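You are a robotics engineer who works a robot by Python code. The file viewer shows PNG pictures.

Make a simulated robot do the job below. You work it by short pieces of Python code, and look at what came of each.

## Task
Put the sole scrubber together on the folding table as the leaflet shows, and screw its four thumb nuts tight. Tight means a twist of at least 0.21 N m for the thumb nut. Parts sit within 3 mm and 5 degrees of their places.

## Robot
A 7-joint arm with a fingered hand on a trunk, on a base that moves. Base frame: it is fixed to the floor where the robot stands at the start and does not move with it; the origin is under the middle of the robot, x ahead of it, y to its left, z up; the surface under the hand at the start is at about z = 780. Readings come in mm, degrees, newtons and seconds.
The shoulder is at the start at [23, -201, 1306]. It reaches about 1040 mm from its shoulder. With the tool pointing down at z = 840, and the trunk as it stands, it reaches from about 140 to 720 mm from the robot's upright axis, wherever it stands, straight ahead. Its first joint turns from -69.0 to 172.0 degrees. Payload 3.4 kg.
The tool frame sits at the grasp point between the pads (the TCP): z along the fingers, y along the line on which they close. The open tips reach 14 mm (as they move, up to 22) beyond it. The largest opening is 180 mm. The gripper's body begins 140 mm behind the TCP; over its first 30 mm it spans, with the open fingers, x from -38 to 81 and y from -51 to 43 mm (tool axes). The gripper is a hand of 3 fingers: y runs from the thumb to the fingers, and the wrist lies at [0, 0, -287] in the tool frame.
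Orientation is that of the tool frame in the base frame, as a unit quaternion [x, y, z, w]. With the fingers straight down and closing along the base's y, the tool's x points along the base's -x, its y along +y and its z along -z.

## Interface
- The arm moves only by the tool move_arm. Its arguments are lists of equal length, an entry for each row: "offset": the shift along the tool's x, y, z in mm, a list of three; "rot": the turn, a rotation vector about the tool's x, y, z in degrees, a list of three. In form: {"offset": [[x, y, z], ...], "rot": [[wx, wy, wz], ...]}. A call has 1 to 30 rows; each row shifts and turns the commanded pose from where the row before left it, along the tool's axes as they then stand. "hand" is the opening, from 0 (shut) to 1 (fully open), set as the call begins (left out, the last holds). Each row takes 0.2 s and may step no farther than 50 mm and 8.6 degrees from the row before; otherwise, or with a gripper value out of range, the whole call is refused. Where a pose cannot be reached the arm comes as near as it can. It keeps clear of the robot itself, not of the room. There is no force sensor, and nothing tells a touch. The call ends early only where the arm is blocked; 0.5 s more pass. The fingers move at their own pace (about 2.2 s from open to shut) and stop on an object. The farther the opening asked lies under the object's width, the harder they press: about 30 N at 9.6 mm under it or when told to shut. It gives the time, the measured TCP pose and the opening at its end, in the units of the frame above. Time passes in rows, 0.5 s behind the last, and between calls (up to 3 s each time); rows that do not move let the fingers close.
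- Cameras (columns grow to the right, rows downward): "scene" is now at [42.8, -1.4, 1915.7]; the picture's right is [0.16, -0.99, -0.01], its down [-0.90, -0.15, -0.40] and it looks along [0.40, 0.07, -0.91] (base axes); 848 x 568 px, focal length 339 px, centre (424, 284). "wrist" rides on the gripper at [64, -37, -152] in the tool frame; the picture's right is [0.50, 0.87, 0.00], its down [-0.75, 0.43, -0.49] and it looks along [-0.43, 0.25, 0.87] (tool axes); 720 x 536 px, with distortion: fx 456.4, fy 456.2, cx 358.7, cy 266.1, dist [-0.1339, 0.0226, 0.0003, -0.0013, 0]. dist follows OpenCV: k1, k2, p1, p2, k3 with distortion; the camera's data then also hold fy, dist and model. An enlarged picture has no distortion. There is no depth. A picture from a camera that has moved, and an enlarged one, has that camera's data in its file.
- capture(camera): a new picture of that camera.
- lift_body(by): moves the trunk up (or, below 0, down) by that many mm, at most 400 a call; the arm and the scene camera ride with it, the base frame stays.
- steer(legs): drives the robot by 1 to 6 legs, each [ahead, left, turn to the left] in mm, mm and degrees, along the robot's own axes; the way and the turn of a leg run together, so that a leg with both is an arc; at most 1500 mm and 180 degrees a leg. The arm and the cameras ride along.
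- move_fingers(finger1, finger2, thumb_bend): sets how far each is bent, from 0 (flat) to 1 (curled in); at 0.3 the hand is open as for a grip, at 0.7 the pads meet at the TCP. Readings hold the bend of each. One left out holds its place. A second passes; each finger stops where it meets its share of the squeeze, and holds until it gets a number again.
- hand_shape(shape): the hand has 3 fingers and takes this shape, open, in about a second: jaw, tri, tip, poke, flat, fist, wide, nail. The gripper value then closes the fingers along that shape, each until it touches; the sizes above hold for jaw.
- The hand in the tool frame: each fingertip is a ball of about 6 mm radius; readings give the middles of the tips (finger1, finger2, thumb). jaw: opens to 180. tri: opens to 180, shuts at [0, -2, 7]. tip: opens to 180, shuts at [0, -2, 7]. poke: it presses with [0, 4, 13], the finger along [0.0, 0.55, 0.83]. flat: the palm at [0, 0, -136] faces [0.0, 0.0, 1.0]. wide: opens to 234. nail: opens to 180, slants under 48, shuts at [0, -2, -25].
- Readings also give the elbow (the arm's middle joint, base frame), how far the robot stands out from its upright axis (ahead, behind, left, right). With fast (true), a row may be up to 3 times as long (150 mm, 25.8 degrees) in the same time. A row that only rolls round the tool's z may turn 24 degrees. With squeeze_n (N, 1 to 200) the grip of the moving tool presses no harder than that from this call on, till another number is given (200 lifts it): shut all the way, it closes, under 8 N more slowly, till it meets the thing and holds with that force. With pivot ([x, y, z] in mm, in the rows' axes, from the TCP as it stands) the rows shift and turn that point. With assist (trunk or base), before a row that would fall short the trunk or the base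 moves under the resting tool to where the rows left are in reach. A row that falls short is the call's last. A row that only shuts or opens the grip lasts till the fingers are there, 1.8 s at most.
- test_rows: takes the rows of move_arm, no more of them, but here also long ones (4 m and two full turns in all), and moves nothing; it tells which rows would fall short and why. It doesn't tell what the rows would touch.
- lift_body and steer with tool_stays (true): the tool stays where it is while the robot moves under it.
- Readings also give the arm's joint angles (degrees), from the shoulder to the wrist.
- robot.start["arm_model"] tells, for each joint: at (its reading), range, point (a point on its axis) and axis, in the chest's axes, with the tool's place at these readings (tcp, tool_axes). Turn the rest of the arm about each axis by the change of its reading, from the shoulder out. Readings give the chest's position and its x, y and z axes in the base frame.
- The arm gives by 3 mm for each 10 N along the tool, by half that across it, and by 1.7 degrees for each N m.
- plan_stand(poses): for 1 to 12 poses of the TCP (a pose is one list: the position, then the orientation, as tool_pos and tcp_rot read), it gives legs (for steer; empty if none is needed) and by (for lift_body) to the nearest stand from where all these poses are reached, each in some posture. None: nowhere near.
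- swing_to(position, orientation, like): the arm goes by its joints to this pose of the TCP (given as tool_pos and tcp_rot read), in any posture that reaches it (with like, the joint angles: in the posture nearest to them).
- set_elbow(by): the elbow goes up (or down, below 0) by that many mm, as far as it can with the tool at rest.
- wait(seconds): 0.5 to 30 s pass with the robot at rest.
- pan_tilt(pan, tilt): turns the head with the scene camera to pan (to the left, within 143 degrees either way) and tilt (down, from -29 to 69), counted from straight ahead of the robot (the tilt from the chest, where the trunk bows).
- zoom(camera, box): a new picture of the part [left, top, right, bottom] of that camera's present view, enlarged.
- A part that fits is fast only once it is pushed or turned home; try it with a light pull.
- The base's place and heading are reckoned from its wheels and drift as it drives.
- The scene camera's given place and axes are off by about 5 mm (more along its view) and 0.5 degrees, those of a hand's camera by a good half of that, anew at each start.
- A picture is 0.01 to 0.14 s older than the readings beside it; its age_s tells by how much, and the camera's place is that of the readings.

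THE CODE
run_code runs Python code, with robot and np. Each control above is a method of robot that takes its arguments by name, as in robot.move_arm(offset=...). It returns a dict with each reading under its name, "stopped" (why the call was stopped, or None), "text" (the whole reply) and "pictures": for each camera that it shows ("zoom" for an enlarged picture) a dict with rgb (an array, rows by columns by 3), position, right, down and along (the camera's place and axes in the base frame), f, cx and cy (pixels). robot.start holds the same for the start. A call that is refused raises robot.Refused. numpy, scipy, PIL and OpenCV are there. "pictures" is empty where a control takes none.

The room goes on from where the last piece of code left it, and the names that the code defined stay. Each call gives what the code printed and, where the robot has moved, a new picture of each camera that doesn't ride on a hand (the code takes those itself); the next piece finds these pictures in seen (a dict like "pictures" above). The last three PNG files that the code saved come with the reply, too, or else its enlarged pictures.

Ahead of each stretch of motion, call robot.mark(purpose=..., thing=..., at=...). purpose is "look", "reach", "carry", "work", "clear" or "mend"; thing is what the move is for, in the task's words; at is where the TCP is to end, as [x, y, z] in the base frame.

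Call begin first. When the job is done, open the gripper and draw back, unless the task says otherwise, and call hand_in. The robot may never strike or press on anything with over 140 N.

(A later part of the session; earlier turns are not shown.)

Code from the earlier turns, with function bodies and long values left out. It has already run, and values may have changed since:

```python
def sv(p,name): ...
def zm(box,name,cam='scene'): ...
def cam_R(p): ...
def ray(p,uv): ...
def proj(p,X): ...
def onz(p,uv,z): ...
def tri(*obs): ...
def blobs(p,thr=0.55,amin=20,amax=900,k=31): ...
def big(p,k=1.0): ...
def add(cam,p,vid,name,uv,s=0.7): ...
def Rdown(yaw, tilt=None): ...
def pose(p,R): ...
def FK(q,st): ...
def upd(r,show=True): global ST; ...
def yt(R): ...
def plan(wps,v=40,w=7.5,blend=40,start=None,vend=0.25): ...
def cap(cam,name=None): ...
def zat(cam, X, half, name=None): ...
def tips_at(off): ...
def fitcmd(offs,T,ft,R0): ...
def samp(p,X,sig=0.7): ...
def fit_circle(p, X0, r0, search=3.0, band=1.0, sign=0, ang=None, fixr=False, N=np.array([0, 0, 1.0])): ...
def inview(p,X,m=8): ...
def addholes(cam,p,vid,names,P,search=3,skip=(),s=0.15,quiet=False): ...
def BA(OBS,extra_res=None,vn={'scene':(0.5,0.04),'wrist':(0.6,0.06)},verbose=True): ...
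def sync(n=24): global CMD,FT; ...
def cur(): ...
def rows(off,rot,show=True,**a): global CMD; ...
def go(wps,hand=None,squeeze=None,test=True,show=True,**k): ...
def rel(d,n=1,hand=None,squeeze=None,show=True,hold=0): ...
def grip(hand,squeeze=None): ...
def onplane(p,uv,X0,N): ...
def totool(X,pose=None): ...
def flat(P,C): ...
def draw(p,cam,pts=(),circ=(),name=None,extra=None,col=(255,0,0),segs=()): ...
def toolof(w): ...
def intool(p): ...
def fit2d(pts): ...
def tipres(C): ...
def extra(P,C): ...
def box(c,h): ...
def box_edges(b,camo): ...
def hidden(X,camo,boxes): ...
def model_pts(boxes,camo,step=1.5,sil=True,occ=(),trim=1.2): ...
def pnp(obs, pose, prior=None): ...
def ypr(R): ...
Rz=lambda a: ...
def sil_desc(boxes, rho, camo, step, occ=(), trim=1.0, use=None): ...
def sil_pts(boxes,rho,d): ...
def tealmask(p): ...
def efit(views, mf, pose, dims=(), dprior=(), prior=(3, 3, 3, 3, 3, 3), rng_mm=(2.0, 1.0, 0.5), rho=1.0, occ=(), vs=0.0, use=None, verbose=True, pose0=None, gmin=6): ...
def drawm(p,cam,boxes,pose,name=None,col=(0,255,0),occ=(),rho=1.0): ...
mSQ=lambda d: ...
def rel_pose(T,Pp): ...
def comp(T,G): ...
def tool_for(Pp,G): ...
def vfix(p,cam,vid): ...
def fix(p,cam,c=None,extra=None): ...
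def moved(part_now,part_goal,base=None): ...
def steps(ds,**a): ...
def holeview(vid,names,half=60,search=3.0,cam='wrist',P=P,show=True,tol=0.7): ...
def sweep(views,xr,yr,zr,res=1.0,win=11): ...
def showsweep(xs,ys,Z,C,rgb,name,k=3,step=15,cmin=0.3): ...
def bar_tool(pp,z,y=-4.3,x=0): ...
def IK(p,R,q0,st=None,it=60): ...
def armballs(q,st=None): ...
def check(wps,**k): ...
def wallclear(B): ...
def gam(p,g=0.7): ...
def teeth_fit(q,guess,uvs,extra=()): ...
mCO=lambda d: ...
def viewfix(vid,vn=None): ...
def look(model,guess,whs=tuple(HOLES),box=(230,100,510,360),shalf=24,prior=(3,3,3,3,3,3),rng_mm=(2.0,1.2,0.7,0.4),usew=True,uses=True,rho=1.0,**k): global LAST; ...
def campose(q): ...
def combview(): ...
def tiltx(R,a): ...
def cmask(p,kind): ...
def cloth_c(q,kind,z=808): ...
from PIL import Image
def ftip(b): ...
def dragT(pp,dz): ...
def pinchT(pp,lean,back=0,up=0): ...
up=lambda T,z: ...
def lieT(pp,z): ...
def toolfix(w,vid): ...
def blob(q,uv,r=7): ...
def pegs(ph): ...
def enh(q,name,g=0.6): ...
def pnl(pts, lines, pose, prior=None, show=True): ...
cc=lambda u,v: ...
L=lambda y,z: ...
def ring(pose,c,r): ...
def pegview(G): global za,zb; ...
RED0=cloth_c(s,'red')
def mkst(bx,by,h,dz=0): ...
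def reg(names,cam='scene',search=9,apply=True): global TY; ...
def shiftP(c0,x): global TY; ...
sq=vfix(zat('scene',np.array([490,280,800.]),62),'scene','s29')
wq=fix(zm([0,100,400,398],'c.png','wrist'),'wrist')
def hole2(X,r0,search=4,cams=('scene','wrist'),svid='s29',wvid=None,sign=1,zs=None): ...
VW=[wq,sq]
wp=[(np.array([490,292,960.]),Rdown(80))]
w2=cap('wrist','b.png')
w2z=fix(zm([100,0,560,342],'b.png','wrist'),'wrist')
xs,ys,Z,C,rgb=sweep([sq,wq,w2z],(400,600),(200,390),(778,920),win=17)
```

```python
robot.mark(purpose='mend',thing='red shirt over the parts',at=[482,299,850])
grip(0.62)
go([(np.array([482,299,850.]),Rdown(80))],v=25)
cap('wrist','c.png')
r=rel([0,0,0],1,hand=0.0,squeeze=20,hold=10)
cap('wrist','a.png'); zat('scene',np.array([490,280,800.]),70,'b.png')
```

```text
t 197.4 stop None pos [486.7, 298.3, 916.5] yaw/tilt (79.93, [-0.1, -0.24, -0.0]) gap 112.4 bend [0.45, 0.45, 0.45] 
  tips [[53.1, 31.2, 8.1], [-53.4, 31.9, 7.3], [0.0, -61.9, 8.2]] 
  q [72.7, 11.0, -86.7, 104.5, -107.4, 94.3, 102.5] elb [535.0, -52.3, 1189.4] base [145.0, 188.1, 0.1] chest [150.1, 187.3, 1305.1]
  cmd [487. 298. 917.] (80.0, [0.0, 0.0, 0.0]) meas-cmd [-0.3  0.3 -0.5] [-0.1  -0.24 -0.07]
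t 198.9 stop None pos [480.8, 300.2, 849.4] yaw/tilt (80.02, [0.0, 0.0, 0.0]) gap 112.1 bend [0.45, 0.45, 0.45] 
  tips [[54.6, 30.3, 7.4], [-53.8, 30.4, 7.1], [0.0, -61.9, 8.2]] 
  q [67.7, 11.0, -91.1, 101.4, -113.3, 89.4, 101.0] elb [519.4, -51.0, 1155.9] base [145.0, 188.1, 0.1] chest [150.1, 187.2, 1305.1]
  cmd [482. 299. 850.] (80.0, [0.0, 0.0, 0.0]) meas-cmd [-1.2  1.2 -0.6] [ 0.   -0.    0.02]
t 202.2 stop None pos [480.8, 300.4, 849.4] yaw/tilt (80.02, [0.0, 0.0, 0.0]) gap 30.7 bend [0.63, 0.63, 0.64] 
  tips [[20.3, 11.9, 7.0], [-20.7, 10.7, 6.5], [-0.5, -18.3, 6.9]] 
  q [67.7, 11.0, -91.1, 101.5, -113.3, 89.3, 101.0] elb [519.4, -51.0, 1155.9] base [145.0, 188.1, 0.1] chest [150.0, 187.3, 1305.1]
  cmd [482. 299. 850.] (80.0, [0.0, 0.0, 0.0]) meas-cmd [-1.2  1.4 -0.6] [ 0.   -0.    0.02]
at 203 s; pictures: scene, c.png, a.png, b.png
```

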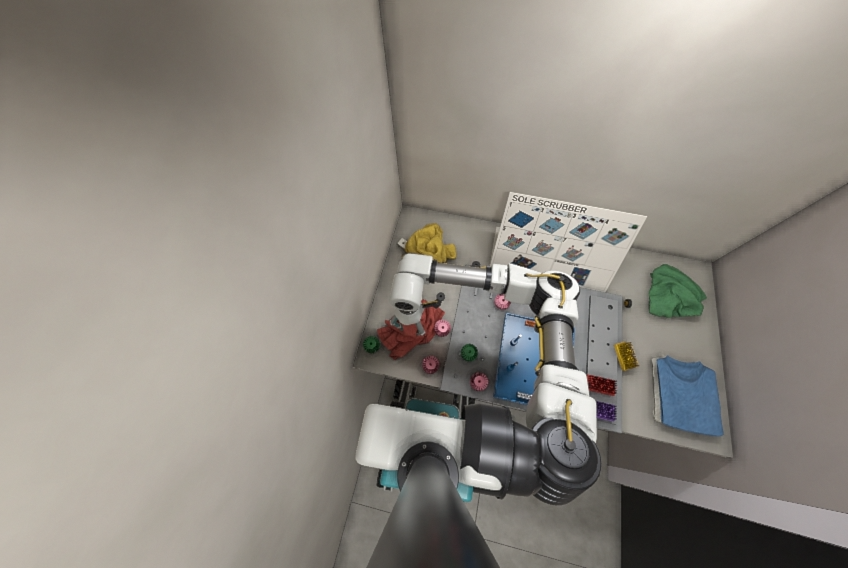

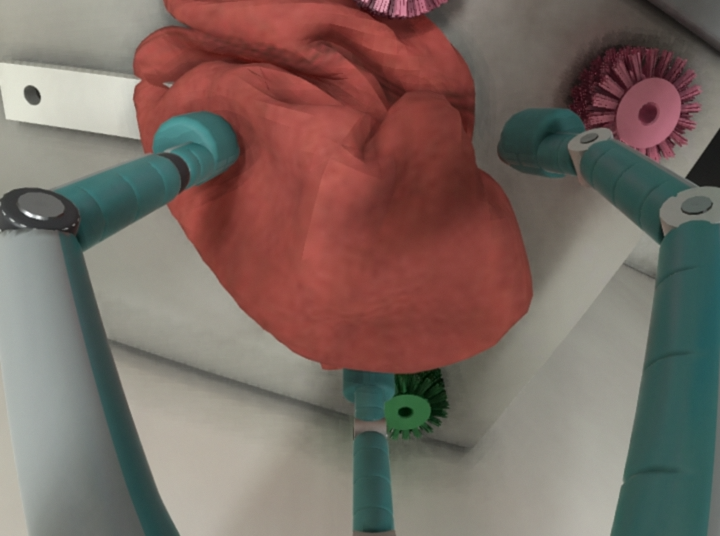

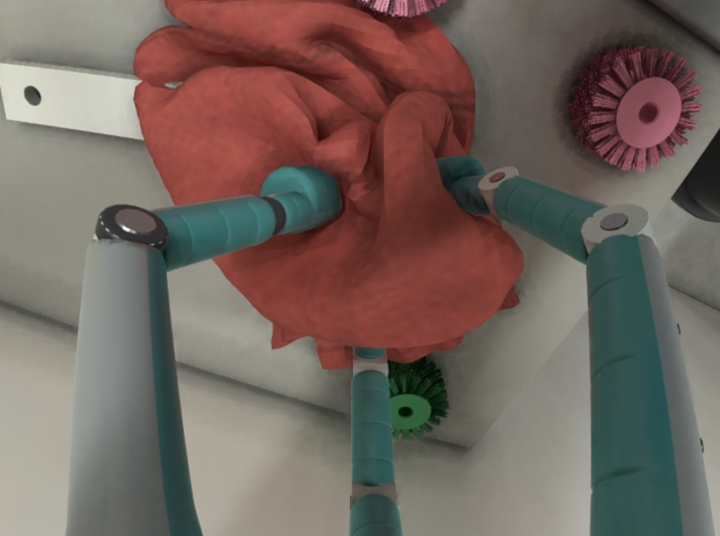

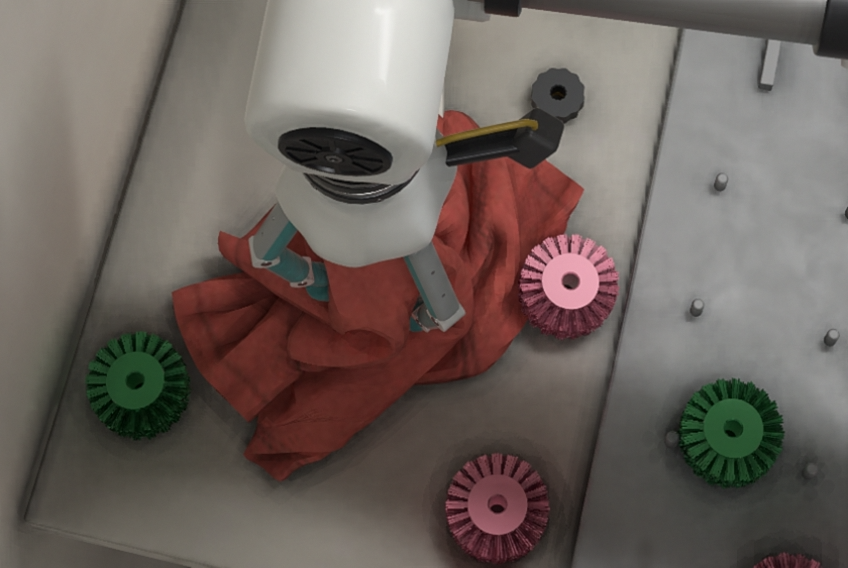

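```python
robot.mark(purpose='work',thing='red shirt over the parts',at=[482,299,930])
rel([0,0,80],6)
cap('wrist','a.png'); zat('scene',np.array([490,280,800.]),70,'b.png')
```

```text
t 205.1 stop None pos [480.7, 299.5, 929.7] yaw/tilt (80.02, [0.0, 0.0, 0.0]) gap 2.2 bend [0.68, 0.67, 0.7] 
  tips [[8.0, 5.3, 7.6], [-9.8, 6.3, 9.3], [0.2, -5.5, 7.1]] 
  q [73.2, 10.9, -85.7, 105.7, -106.5, 95.5, 103.5] elb [535.4, -50.5, 1194.1] base [145.0, 188.1, 0.1] chest [150.2, 187.3, 1305.1]
  cmd [482. 299. 930.] (80.0, [0.0, 0.0, 0.0]) meas-cmd [-1.3  0.5 -0.3] [ 0.   -0.    0.02]
at 206 s; pictures: scene, a.png, b.png
```

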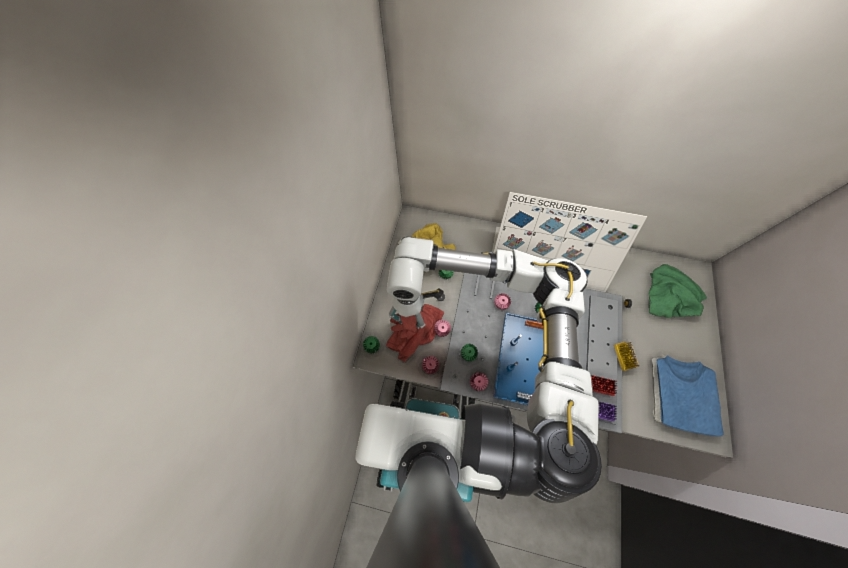

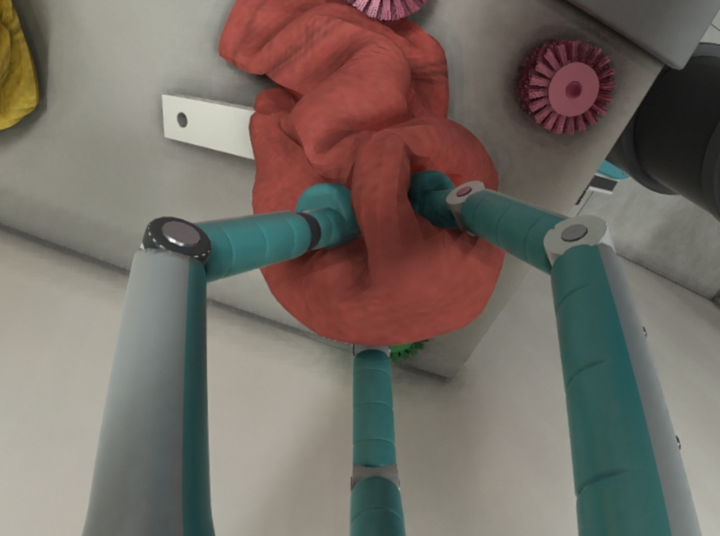

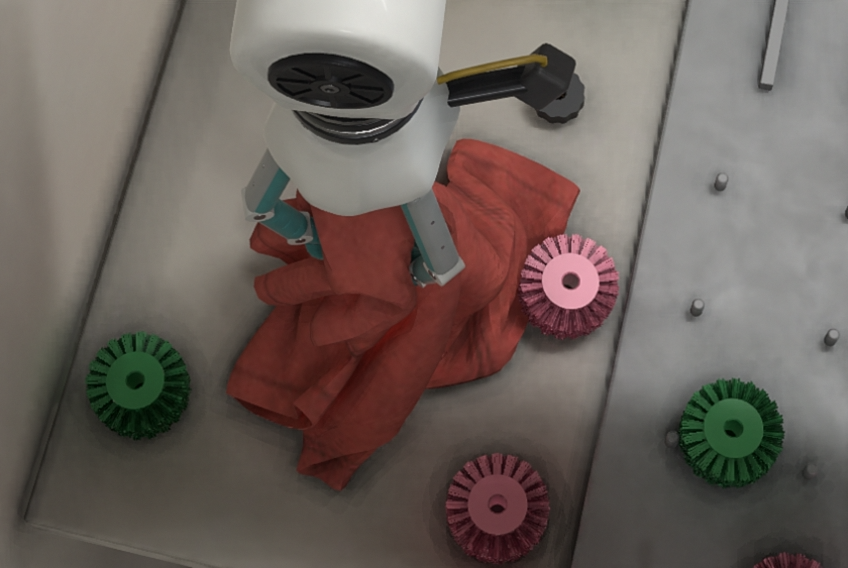

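```python
wp=[(np.array([505,345,975.]),Rdown(80))]
check(wp); go(wp,v=14)
cap('wrist','a.png'); zat('scene',np.array([490,280,800.]),70,'b.png')
```

```text
rows 4 q end [  77.    4.  -82.   97. -103.   98.  101.] err 0.1 clear {'right': (627, 'elbow'), 'left': (51, 'wrist'), 'far': (348, 'elbow'), 'table': (280, 'hand')} | every row is in reach
t 207.7 stop None pos [505.0, 345.0, 974.6] yaw/tilt (79.93, [-0.16, 0.01, 0.0]) gap 2.2 bend [0.68, 0.67, 0.7] 
  tips [[8.0, 5.3, 7.6], [-9.8, 6.3, 9.3], [0.2, -5.5, 7.1]] 
  q [77.2, 4.0, -82.3, 96.9, -102.8, 98.2, 101.1] elb [542.4, -4.6, 1221.2] base [145.0, 188.1, 0.1] chest [150.8, 187.8, 1306.1]
  cmd [505. 345. 975.] (80.0, [0.0, 0.0, 0.0]) meas-cmd [ 0.   0.  -0.4] [-0.16  0.01 -0.07]
at 209 s; pictures: scene, a.png, b.png
```

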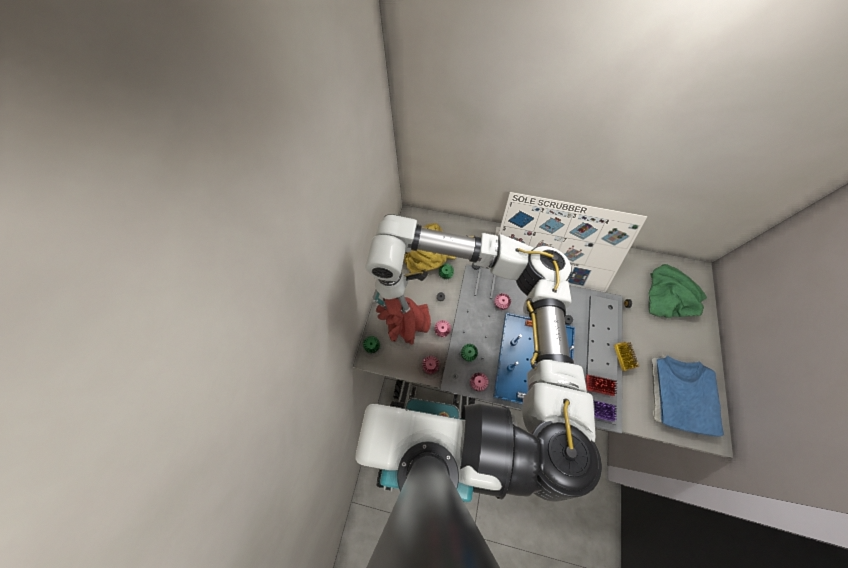

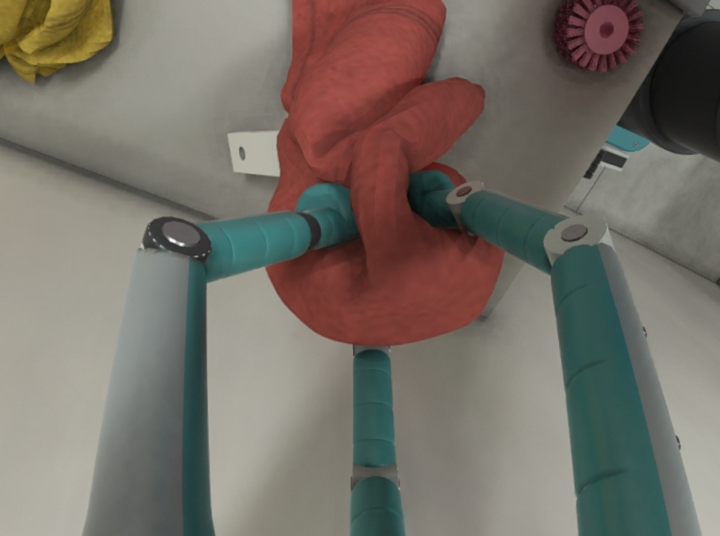

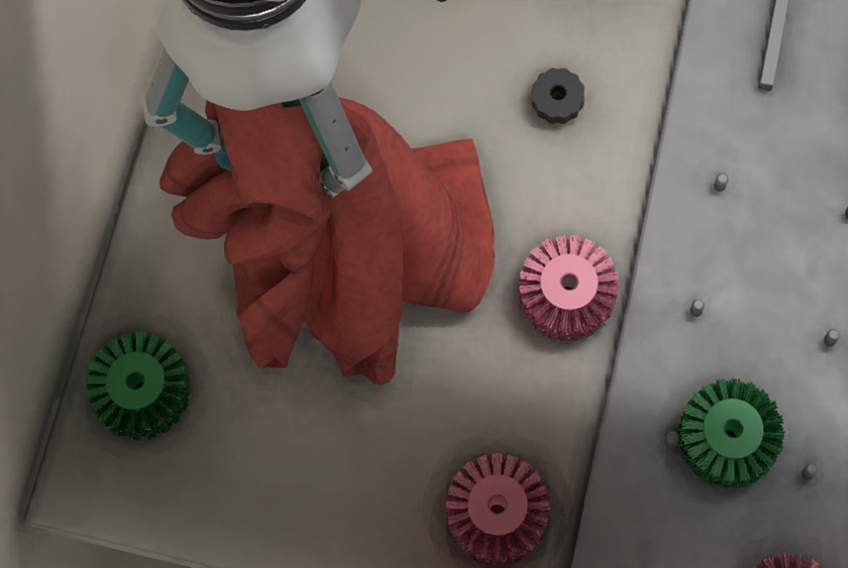

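```python
wz=fix(zm([190,70,370,204],'a.png','wrist'),'wrist'); w=fix(cap('wrist'),'wrist')
zm([260,0,520,194],'c.png','wrist')
sz=vfix(zat('scene',np.array([520,330,830.]),45,'b.png'),'scene','s29')
print([onz(wq,uv,797) for uv in[(55,165),(56,215),(91,203),(200,210),(193,260)]])
```

```text
[array([660.63, 293.84, 797.  ]), array([656.  , 322.17, 797.  ]), array([641.65, 306.28, 797.  ]), array([592.74, 282.62, 797.  ]), array([589.09, 313.64, 797.  ])]
at 213 s; pictures: a.png, c.png, b.png
```

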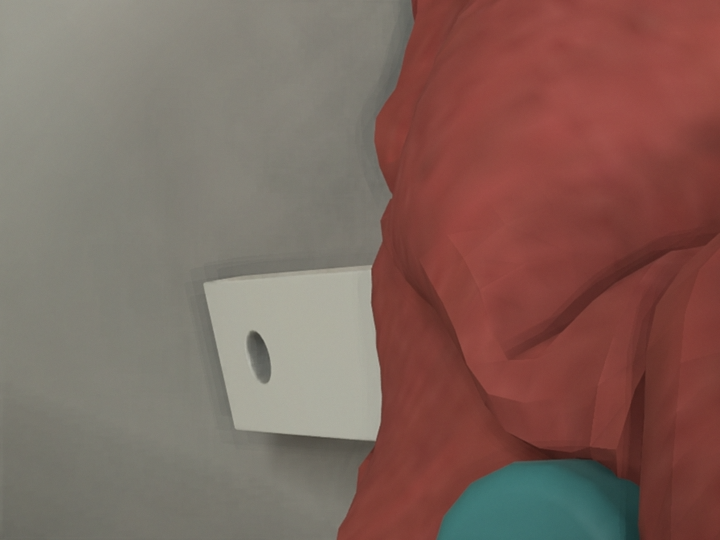

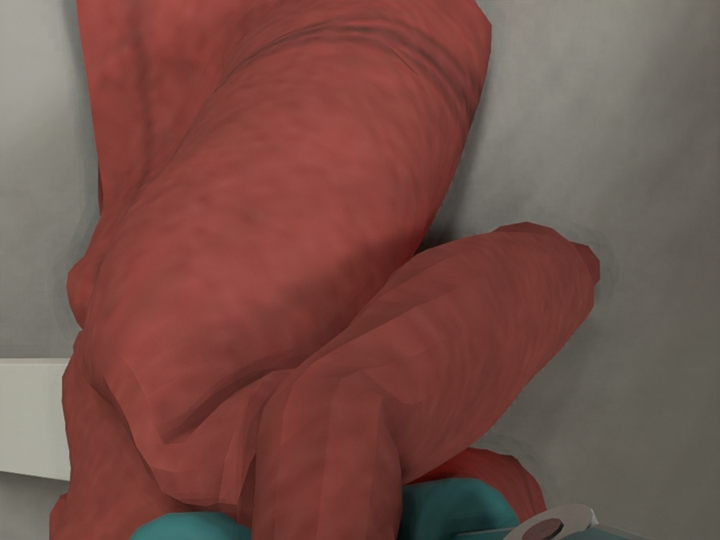

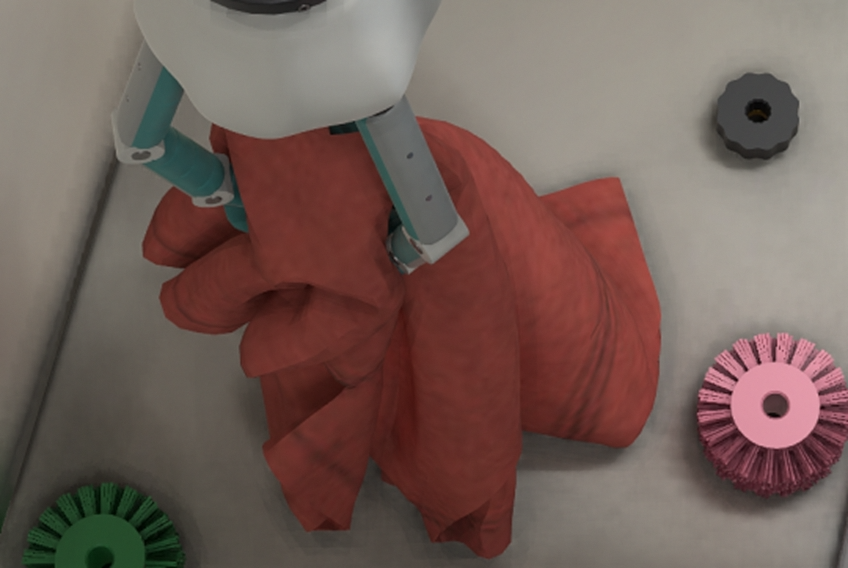

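```python
wp=[(np.array([545,335,1045.]),Rdown(80))]
check(wp); go(wp,v=14)
cap('wrist','a.png'); zat('scene',np.array([520,290,800.]),70,'b.png')
```

```text
rows 5 q end [ 83.   5. -77.  93. -97. 102.  96.] err 0.1 clear {'right': (648, 'upper'), 'left': (52, 'wrist'), 'far': (328, 'wrist'), 'table': (328, 'hand')} | every row is in reach
t 218.7 stop None pos [545.3, 336.6, 1043.8] yaw/tilt (80.02, [-0.07, 0.09, 0.0]) gap 2.2 bend [0.68, 0.67, 0.7] 
  tips [[8.0, 5.3, 7.6], [-9.8, 6.3, 9.3], [0.2, -5.5, 7.1]] 
  q [85.6, 5.5, -80.3, 92.3, -94.8, 99.5, 96.2] elb [552.8, -12.1, 1276.3] base [145.0, 188.1, 0.1] chest [151.4, 188.2, 1305.7]
  cmd [ 545.  335. 1045.] (80.0, [0.0, 0.0, 0.0]) meas-cmd [ 0.3  1.6 -1.2] [-0.07  0.09  0.02]
at 220 s; pictures: scene, a.png, b.png
```

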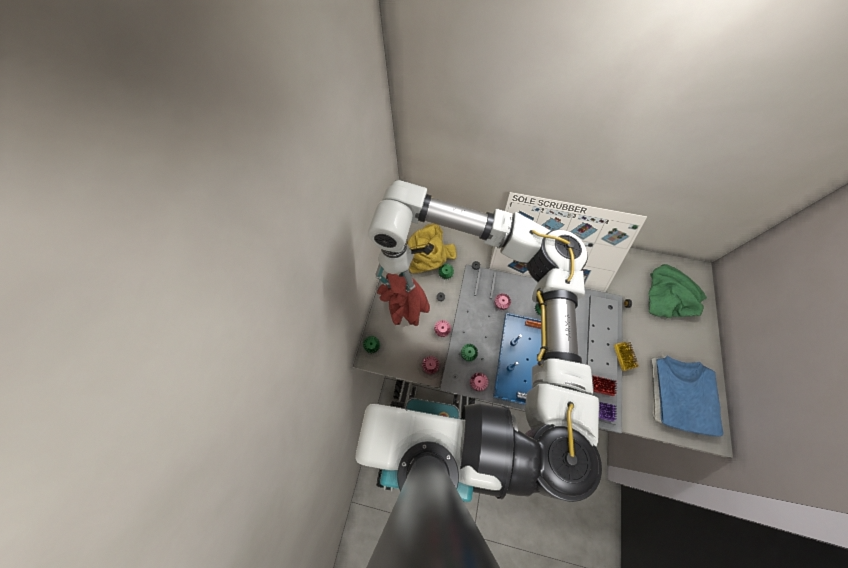

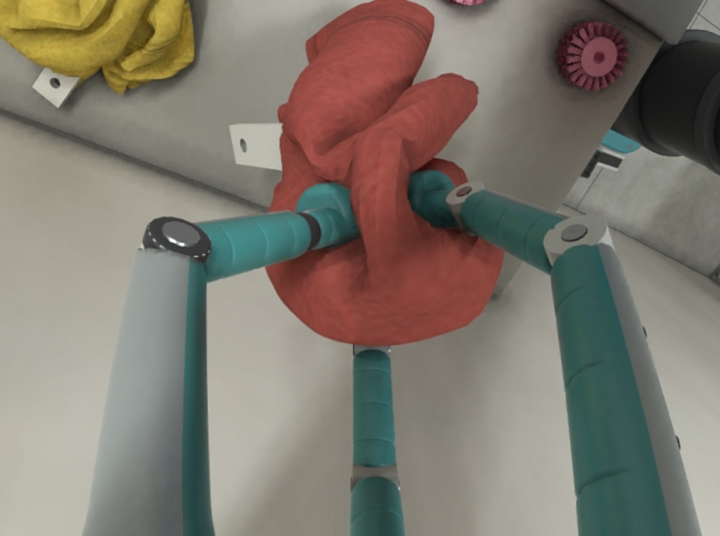

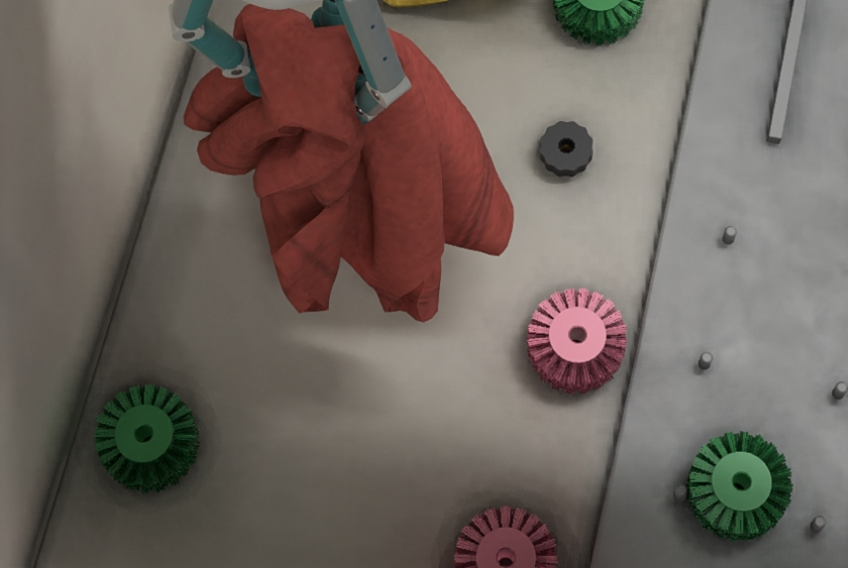

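```python
robot.mark(purpose='carry',thing='red shirt',at=[470,318,850])
wp=[(np.array([485,322,1020.]),Rdown(80))]
go(wp,v=14)
w=fix(cap('wrist'),'wrist')
sg=[np.array([[x,y,781] for y in(220,400)]) for x in(480,520,560,600)]+[np.array([[x,y,781] for x in(480,600)]) for y in(220,280,340,400)]
draw(w,None,segs=sg,name='a.png',col=(0,255,255)); s=vfix(zat('scene',np.array([520,290,800.]),70),'scene','s29'); draw(s,None,segs=sg,name='b.png',col=(0,255,255));
```

```text
t 221.7 stop None pos [484.3, 323.7, 1020.1] yaw/tilt (80.02, [0.0, 0.0, 0.0]) gap 2.1 bend [0.68, 0.67, 0.7] 
  tips [[8.0, 5.3, 7.6], [-9.8, 6.3, 9.3], [0.2, -5.5, 7.1]] 
  q [83.0, 6.6, -82.2, 103.2, -96.1, 98.6, 105.8] elb [548.1, -22.7, 1259.9] base [145.0, 188.1, 0.1] chest [151.1, 188.1, 1305.7]
  cmd [ 485.  322. 1020.] (80.0, [0.0, 0.0, 0.0]) meas-cmd [-0.7  1.7  0.1] [-0.    0.    0.02]
at 223 s; pictures: scene, a.png, b.png
```

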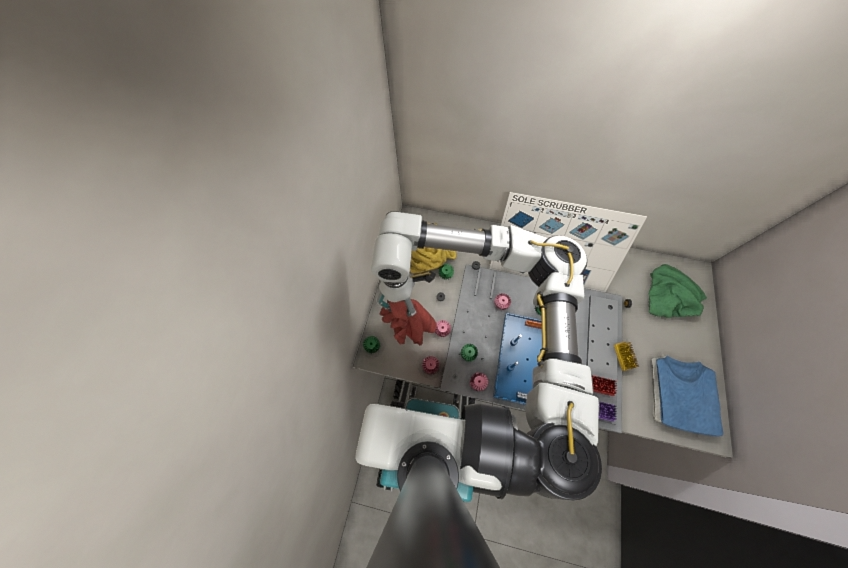

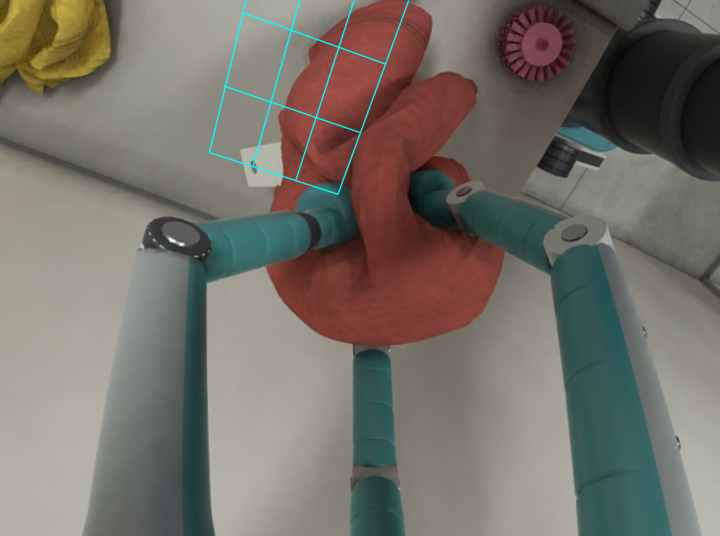

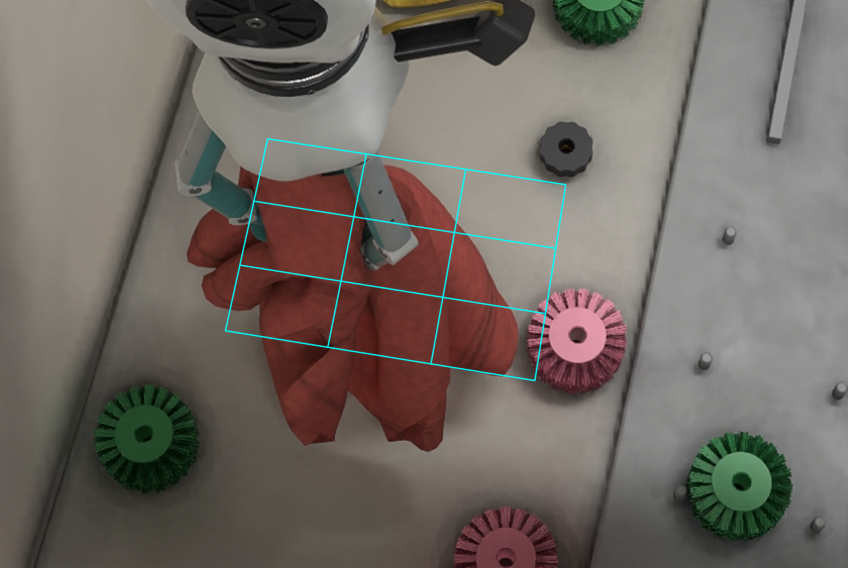

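```python
wz=fix(zm([190,90,370,224],'a.png','wrist'),'wrist')
def strap_fit(q,uvs,g):
    pts=[(q,np.array(X,float),np.array(uv,float),2) for X,uv in zip([[60,14.3,0],[60,-14.3,0],[42,0,0]],uvs)]
    return pts
print(robot.capture(camera='wrist')['text'])
```

```text
taken
at 226 s; pictures: a.png
```

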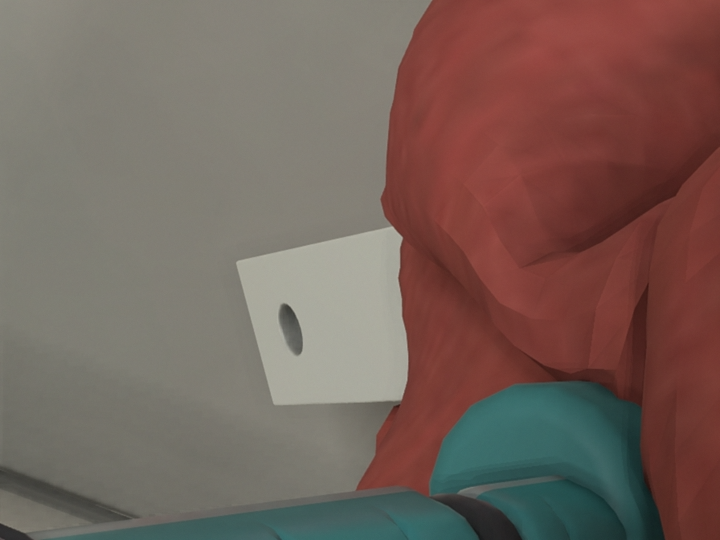

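```python
o,d=ray(wz,(255,332)); print(o+d*345)
wp=[(np.array([550,322,1010.]),Rdown(80)),(np.array([550,322,950.]),Rdown(80)),(np.array([500,318,890.]),Rdown(80))]
go(wp,v=14,blend=15)
cap('wrist','a.png'); zat('scene',np.array([520,290,800.]),70,'b.png')
```

```text
[551.8  377.28 854.33]
t 233.4 stop None pos [500.4, 318.1, 890.8] yaw/tilt (80.02, [0.0, 0.0, 0.0]) gap 2.2 bend [0.68, 0.67, 0.7] 
  tips [[8.0, 5.3, 7.6], [-9.8, 6.3, 9.3], [0.2, -5.5, 7.1]] 
  q [73.6, 8.4, -90.8, 98.6, -107.4, 89.4, 100.5] elb [535.3, -32.5, 1193.2] base [145.0, 188.1, 0.1] chest [151.0, 187.9, 1305.7]
  cmd [500. 318. 890.] (80.0, [0.0, 0.0, 0.0]) meas-cmd [0.4 0.1 0.8] [-0.   -0.    0.02]
at 233 s; pictures: scene, a.png, b.png
```

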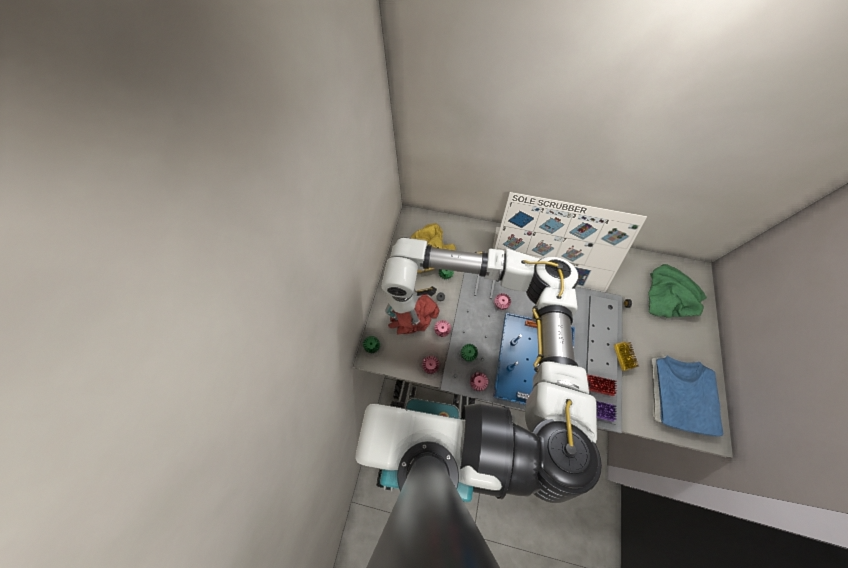

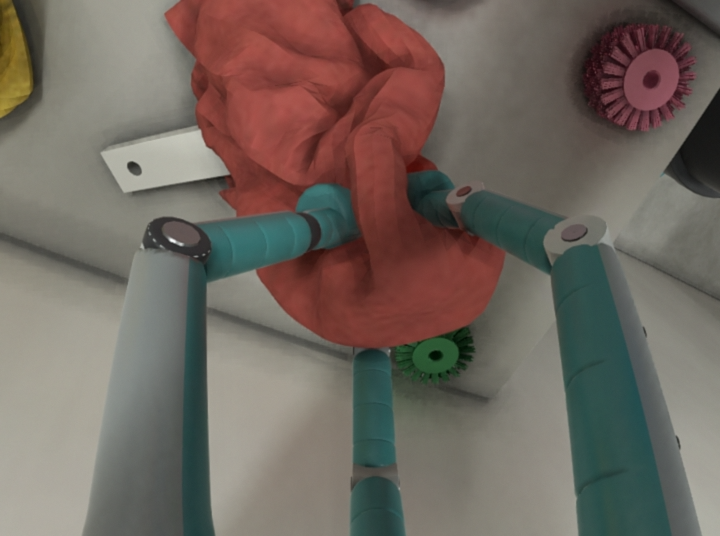

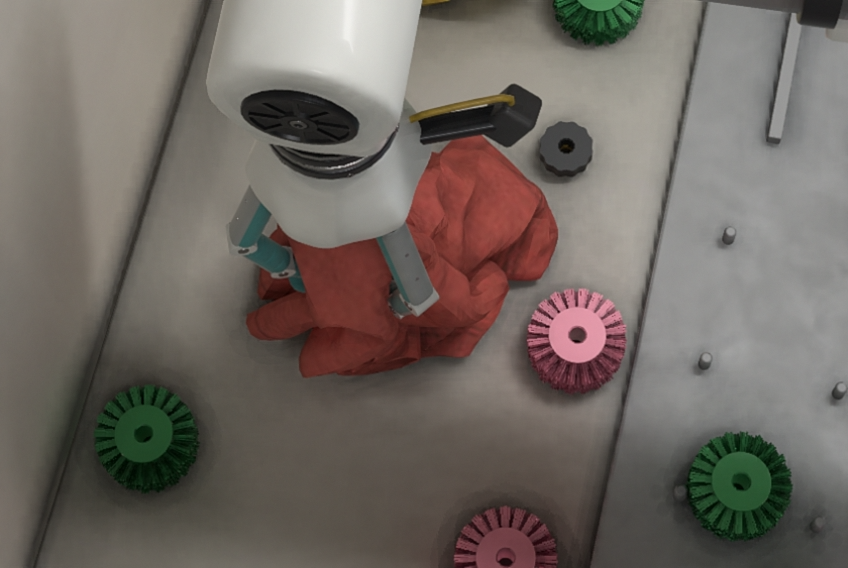

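```python
go([(np.array([468,318,848.]),Rdown(80))],v=14)
robot.mark(purpose='clear',thing='red shirt',at=[560,300,960])
grip(0.4)
rel([0,0,0],1,hold=2,show=False)
go([(np.array([472,316,930.]),Rdown(80))],v=25)
cap('wrist','a.png'); s=vfix(zat('scene',np.array([520,290,800.]),70,'b.png'),'scene','s29')
ys_=vfix(zat('scene',np.array([790,300,810.]),50,'c.png'),'scene','s29')
```

```text
t 235.1 stop None pos [467.2, 319.7, 849.0] yaw/tilt (80.02, [0.0, 0.0, 0.0]) gap 2.2 bend [0.68, 0.67, 0.7] 
  tips [[8.0, 5.3, 7.6], [-9.8, 6.3, 9.3], [0.2, -5.5, 7.1]] 
  q [69.7, 7.7, -94.3, 100.4, -111.9, 87.2, 104.2] elb [526.3, -28.5, 1166.8] base [145.0, 188.1, 0.1] chest [150.9, 188.0, 1305.7]
  cmd [468. 318. 848.] (80.0, [0.0, 0.0, 0.0]) meas-cmd [-0.8  1.7  1. ] [0.   0.   0.02]
t 236.8 stop None pos [467.1, 319.8, 848.9] yaw/tilt (80.02, [0.0, 0.0, 0.0]) gap 42.0 bend [0.64, 0.64, 0.6] 
  tips [[18.1, 11.2, 5.3], [-17.9, 10.4, 4.7], [0.4, -25.2, 5.9]] 
  q [69.7, 7.7, -94.3, 100.4, -111.9, 87.2, 104.2] elb [526.3, -28.5, 1166.8] base [145.0, 188.1, 0.1] chest [150.3, 187.4, 1306.9]
  cmd [468. 318. 848.] (80.0, [0.0, 0.0, 0.0]) meas-cmd [-0.9  1.8  0.9] [0.   0.   0.02]
t 239.4 stop None pos [471.7, 315.6, 931.1] yaw/tilt (80.02, [0.0, 0.0, 0.0]) gap 71.7 bend [0.54, 0.54, 0.54] 
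  tips [[36.2, 21.3, 7.6], [-37.3, 20.8, 6.5], [0.0, -41.3, 6.8]] 
  q [75.6, 8.2, -88.4, 104.5, -104.8, 93.2, 105.9] elb [539.2, -33.7, 1205.9] base [145.0, 188.1, 0.1] chest [150.4, 187.4, 1306.9]
  cmd [472. 316. 930.] (80.0, [0.0, 0.0, 0.0]) meas-cmd [-0.3 -0.4  1.1] [-0.    0.    0.02]
at 240 s; pictures: scene, a.png, b.png, c.png
```

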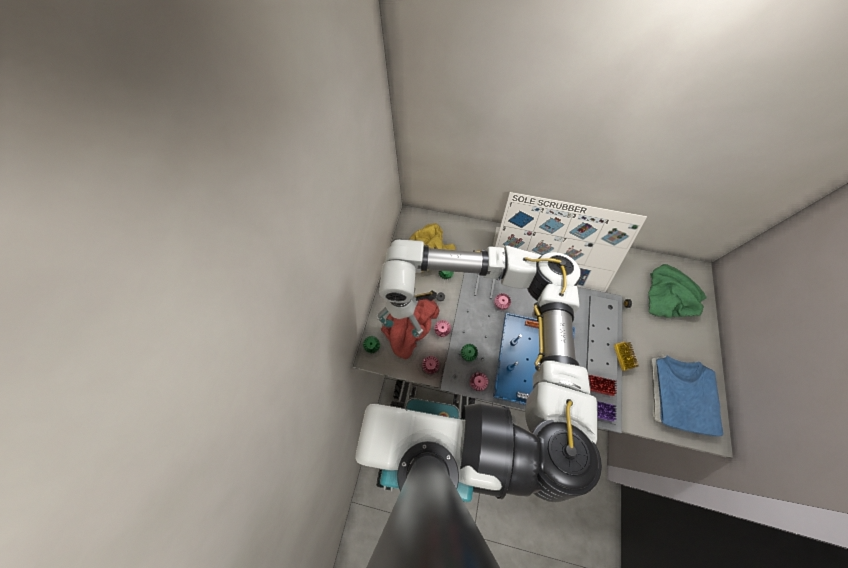

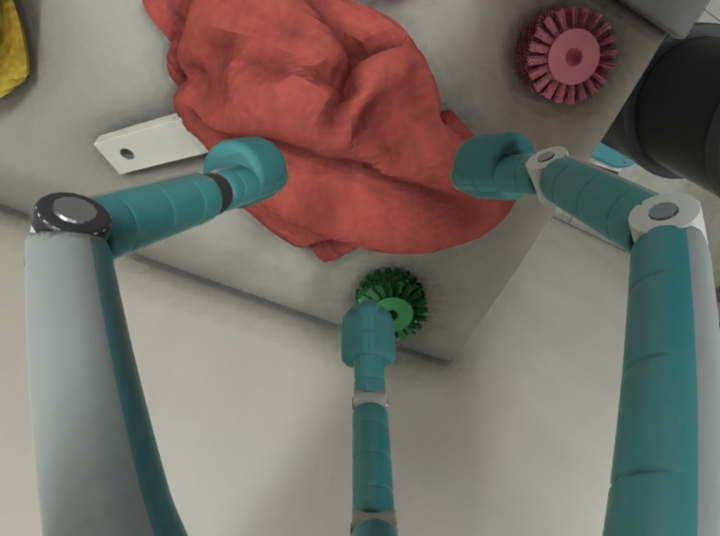

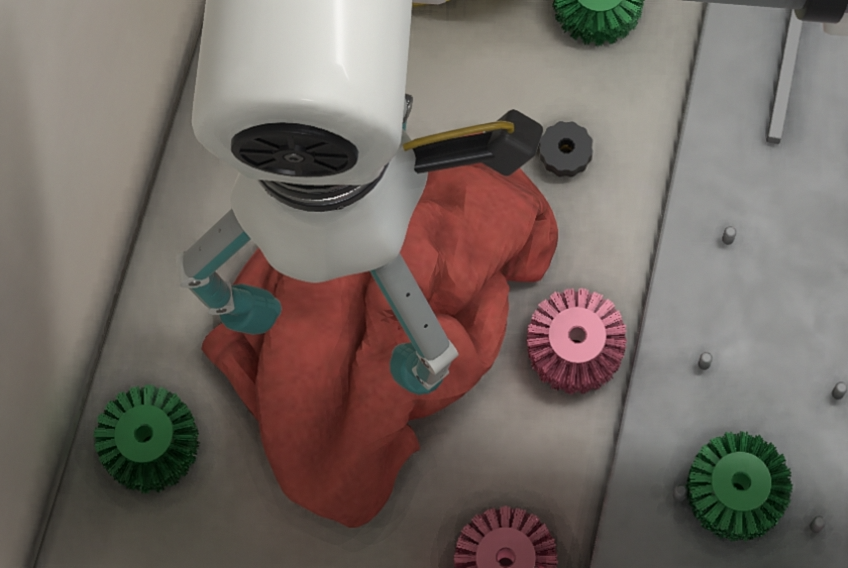

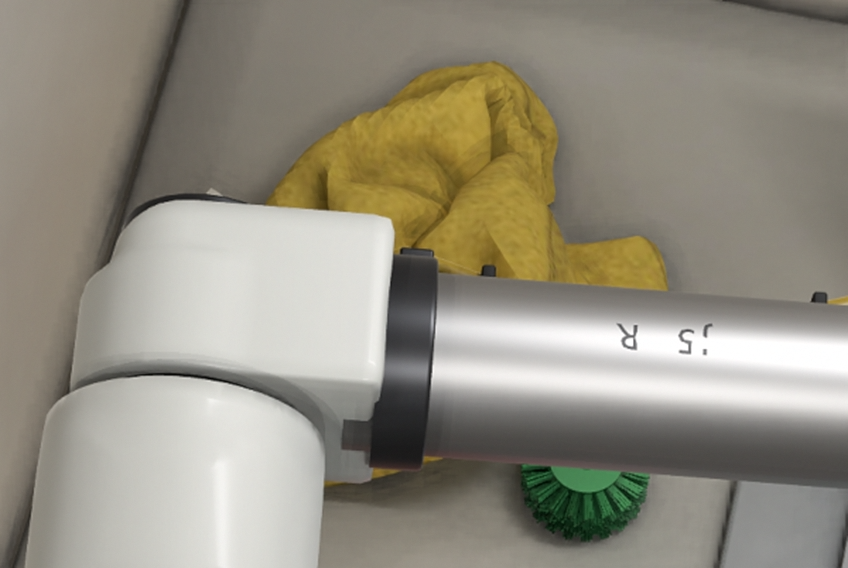

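```python
robot.mark(purpose='reach',thing='white plug (under the yellow shirt)',at=[775,300,835])
def Rlean(yaw,deg,az):
    # tool leans so that its z points toward azimuth az by deg
    a=np.radians(az); return Rdown(yaw,np.array([np.sin(a),-np.cos(a),0])*deg)
RY=Rlean(125,14,25); print(RY.apply([0,0,1]))
sY=vfix(zm([385,212,475,282],'c.png'),'scene','s29') if False else None
wp=[(np.array([620,300,965.]),Rlean(100,7,25)),(np.array([755,290,945.]),RY)]
check(wp); check(wp+[(np.array([780,300,830.]),RY)]); go(wp,hand=0.62)
w3=cap('wrist','a.png'); sY=vfix(zat('scene',np.array([790,300,810.]),50,'b.png'),'scene','s29')
```

```text
[ 0.22  0.1  -0.97]
rows 10 q end [  82.   13.  -87.   74. -107.   77.   27.] err 0.2 clear {'right': (599, 'elbow'), 'left': (81, 'wrist'), 'far': (165, 'cam'), 'table': (276, 'hand')} | every row is in reach
rows 13 q end [  73.    7.  -90.   59. -111.   67.   21.] err 0.2 clear {'right': (599, 'elbow'), 'left': (81, 'wrist'), 'far': (141, 'cam'), 'table': (167, 'hand')} | every row is in reach
t 242.2 stop None pos [755.3, 289.6, 946.5] yaw/tilt (124.81, [5.68, -12.69, 0.0]) gap 110.3 bend [0.46, 0.45, 0.46] 
  tips [[53.1, 31.4, 7.6], [-54.5, 31.3, 7.0], [0.7, -62.2, 7.0]] 
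  q [82.0, 12.7, -87.2, 73.6, -107.1, 77.4, 27.2] elb [549.4, -66.4, 1254.1] base [145.0, 188.1, 0.1] chest [150.8, 187.7, 1306.5]
  cmd [755. 290. 945.] (125.0, [5.92, -12.69, 0.0]) meas-cmd [ 0.3 -0.4  1.5] [-0.19  0.02 -0.22]
at 242 s; pictures: scene, a.png, b.png
```

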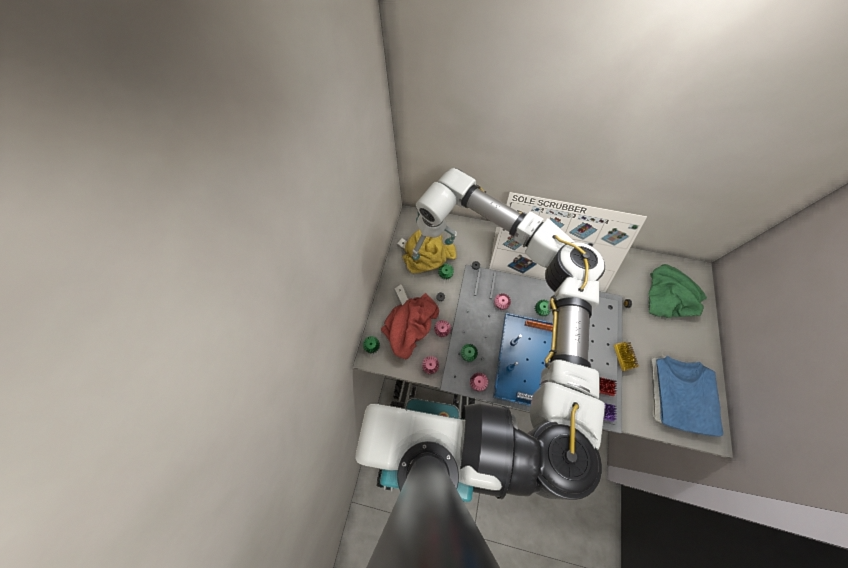

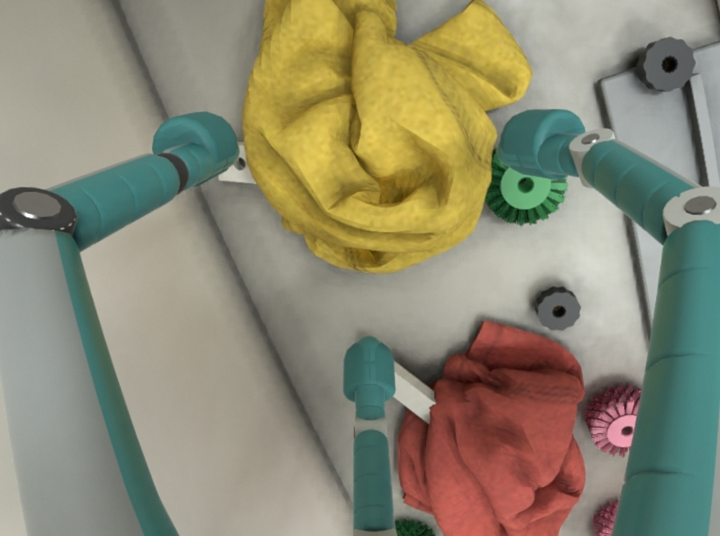

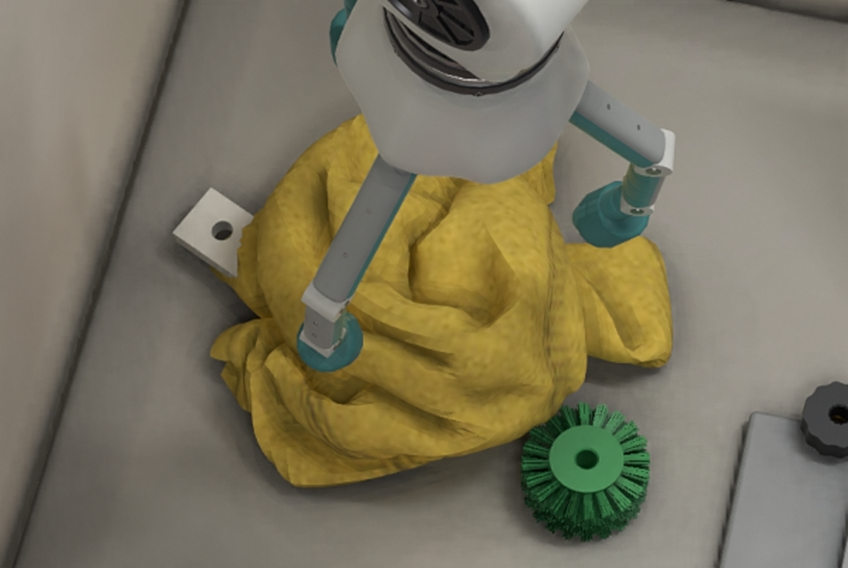

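```python
w3z=fix(zm([190,0,570,283],'b.png','wrist'),'wrist'); w3f=fix(w3,'wrist')
xs,ys,Z,C,rgb=sweep([w3z,sY],(690,890),(200,410),(778,920),win=17); showsweep(xs,ys,Z,C,rgb,'a.png',k=4,step=12,cmin=0.15)
print('strap hole',tri((w3f,(241,163)),(sY,(222,231))))
print('green',tri((w3f,(526,185)),(sY,(587,459))))
print('crease',tri((w3f,(352,103)),(sY,(413,255))),tri((w3f,(474,0)),(sY,(643,237))))
s=vfix(zat('scene',np.array([520,290,800.]),70,'c.png'),'scene','s29'); print(cloth_c(s,'red'),RED0)
```

```text
strap hole (array([808.9 , 394.85, 798.  ]), [0.31, 0.31])
green (array([719.33, 217.46, 805.69]), [0.14, 0.14])
crease (array([813.01, 306.32, 792.58]), [2.6, 2.6]) (array([838.15, 207.46, 795.14]), [0.7, 0.7])
(array([496.67, 311.67, 808.  ]), array([378.53, 221.86, 808.  ]), array([615.89, 403.99, 808.  ])) (array([489.55, 298.22, 808.  ]), array([388.83, 209.41, 808.  ]), array([581.21, 392.36, 808.  ]))
at 242 s; pictures: b.png, a.png, c.png
```

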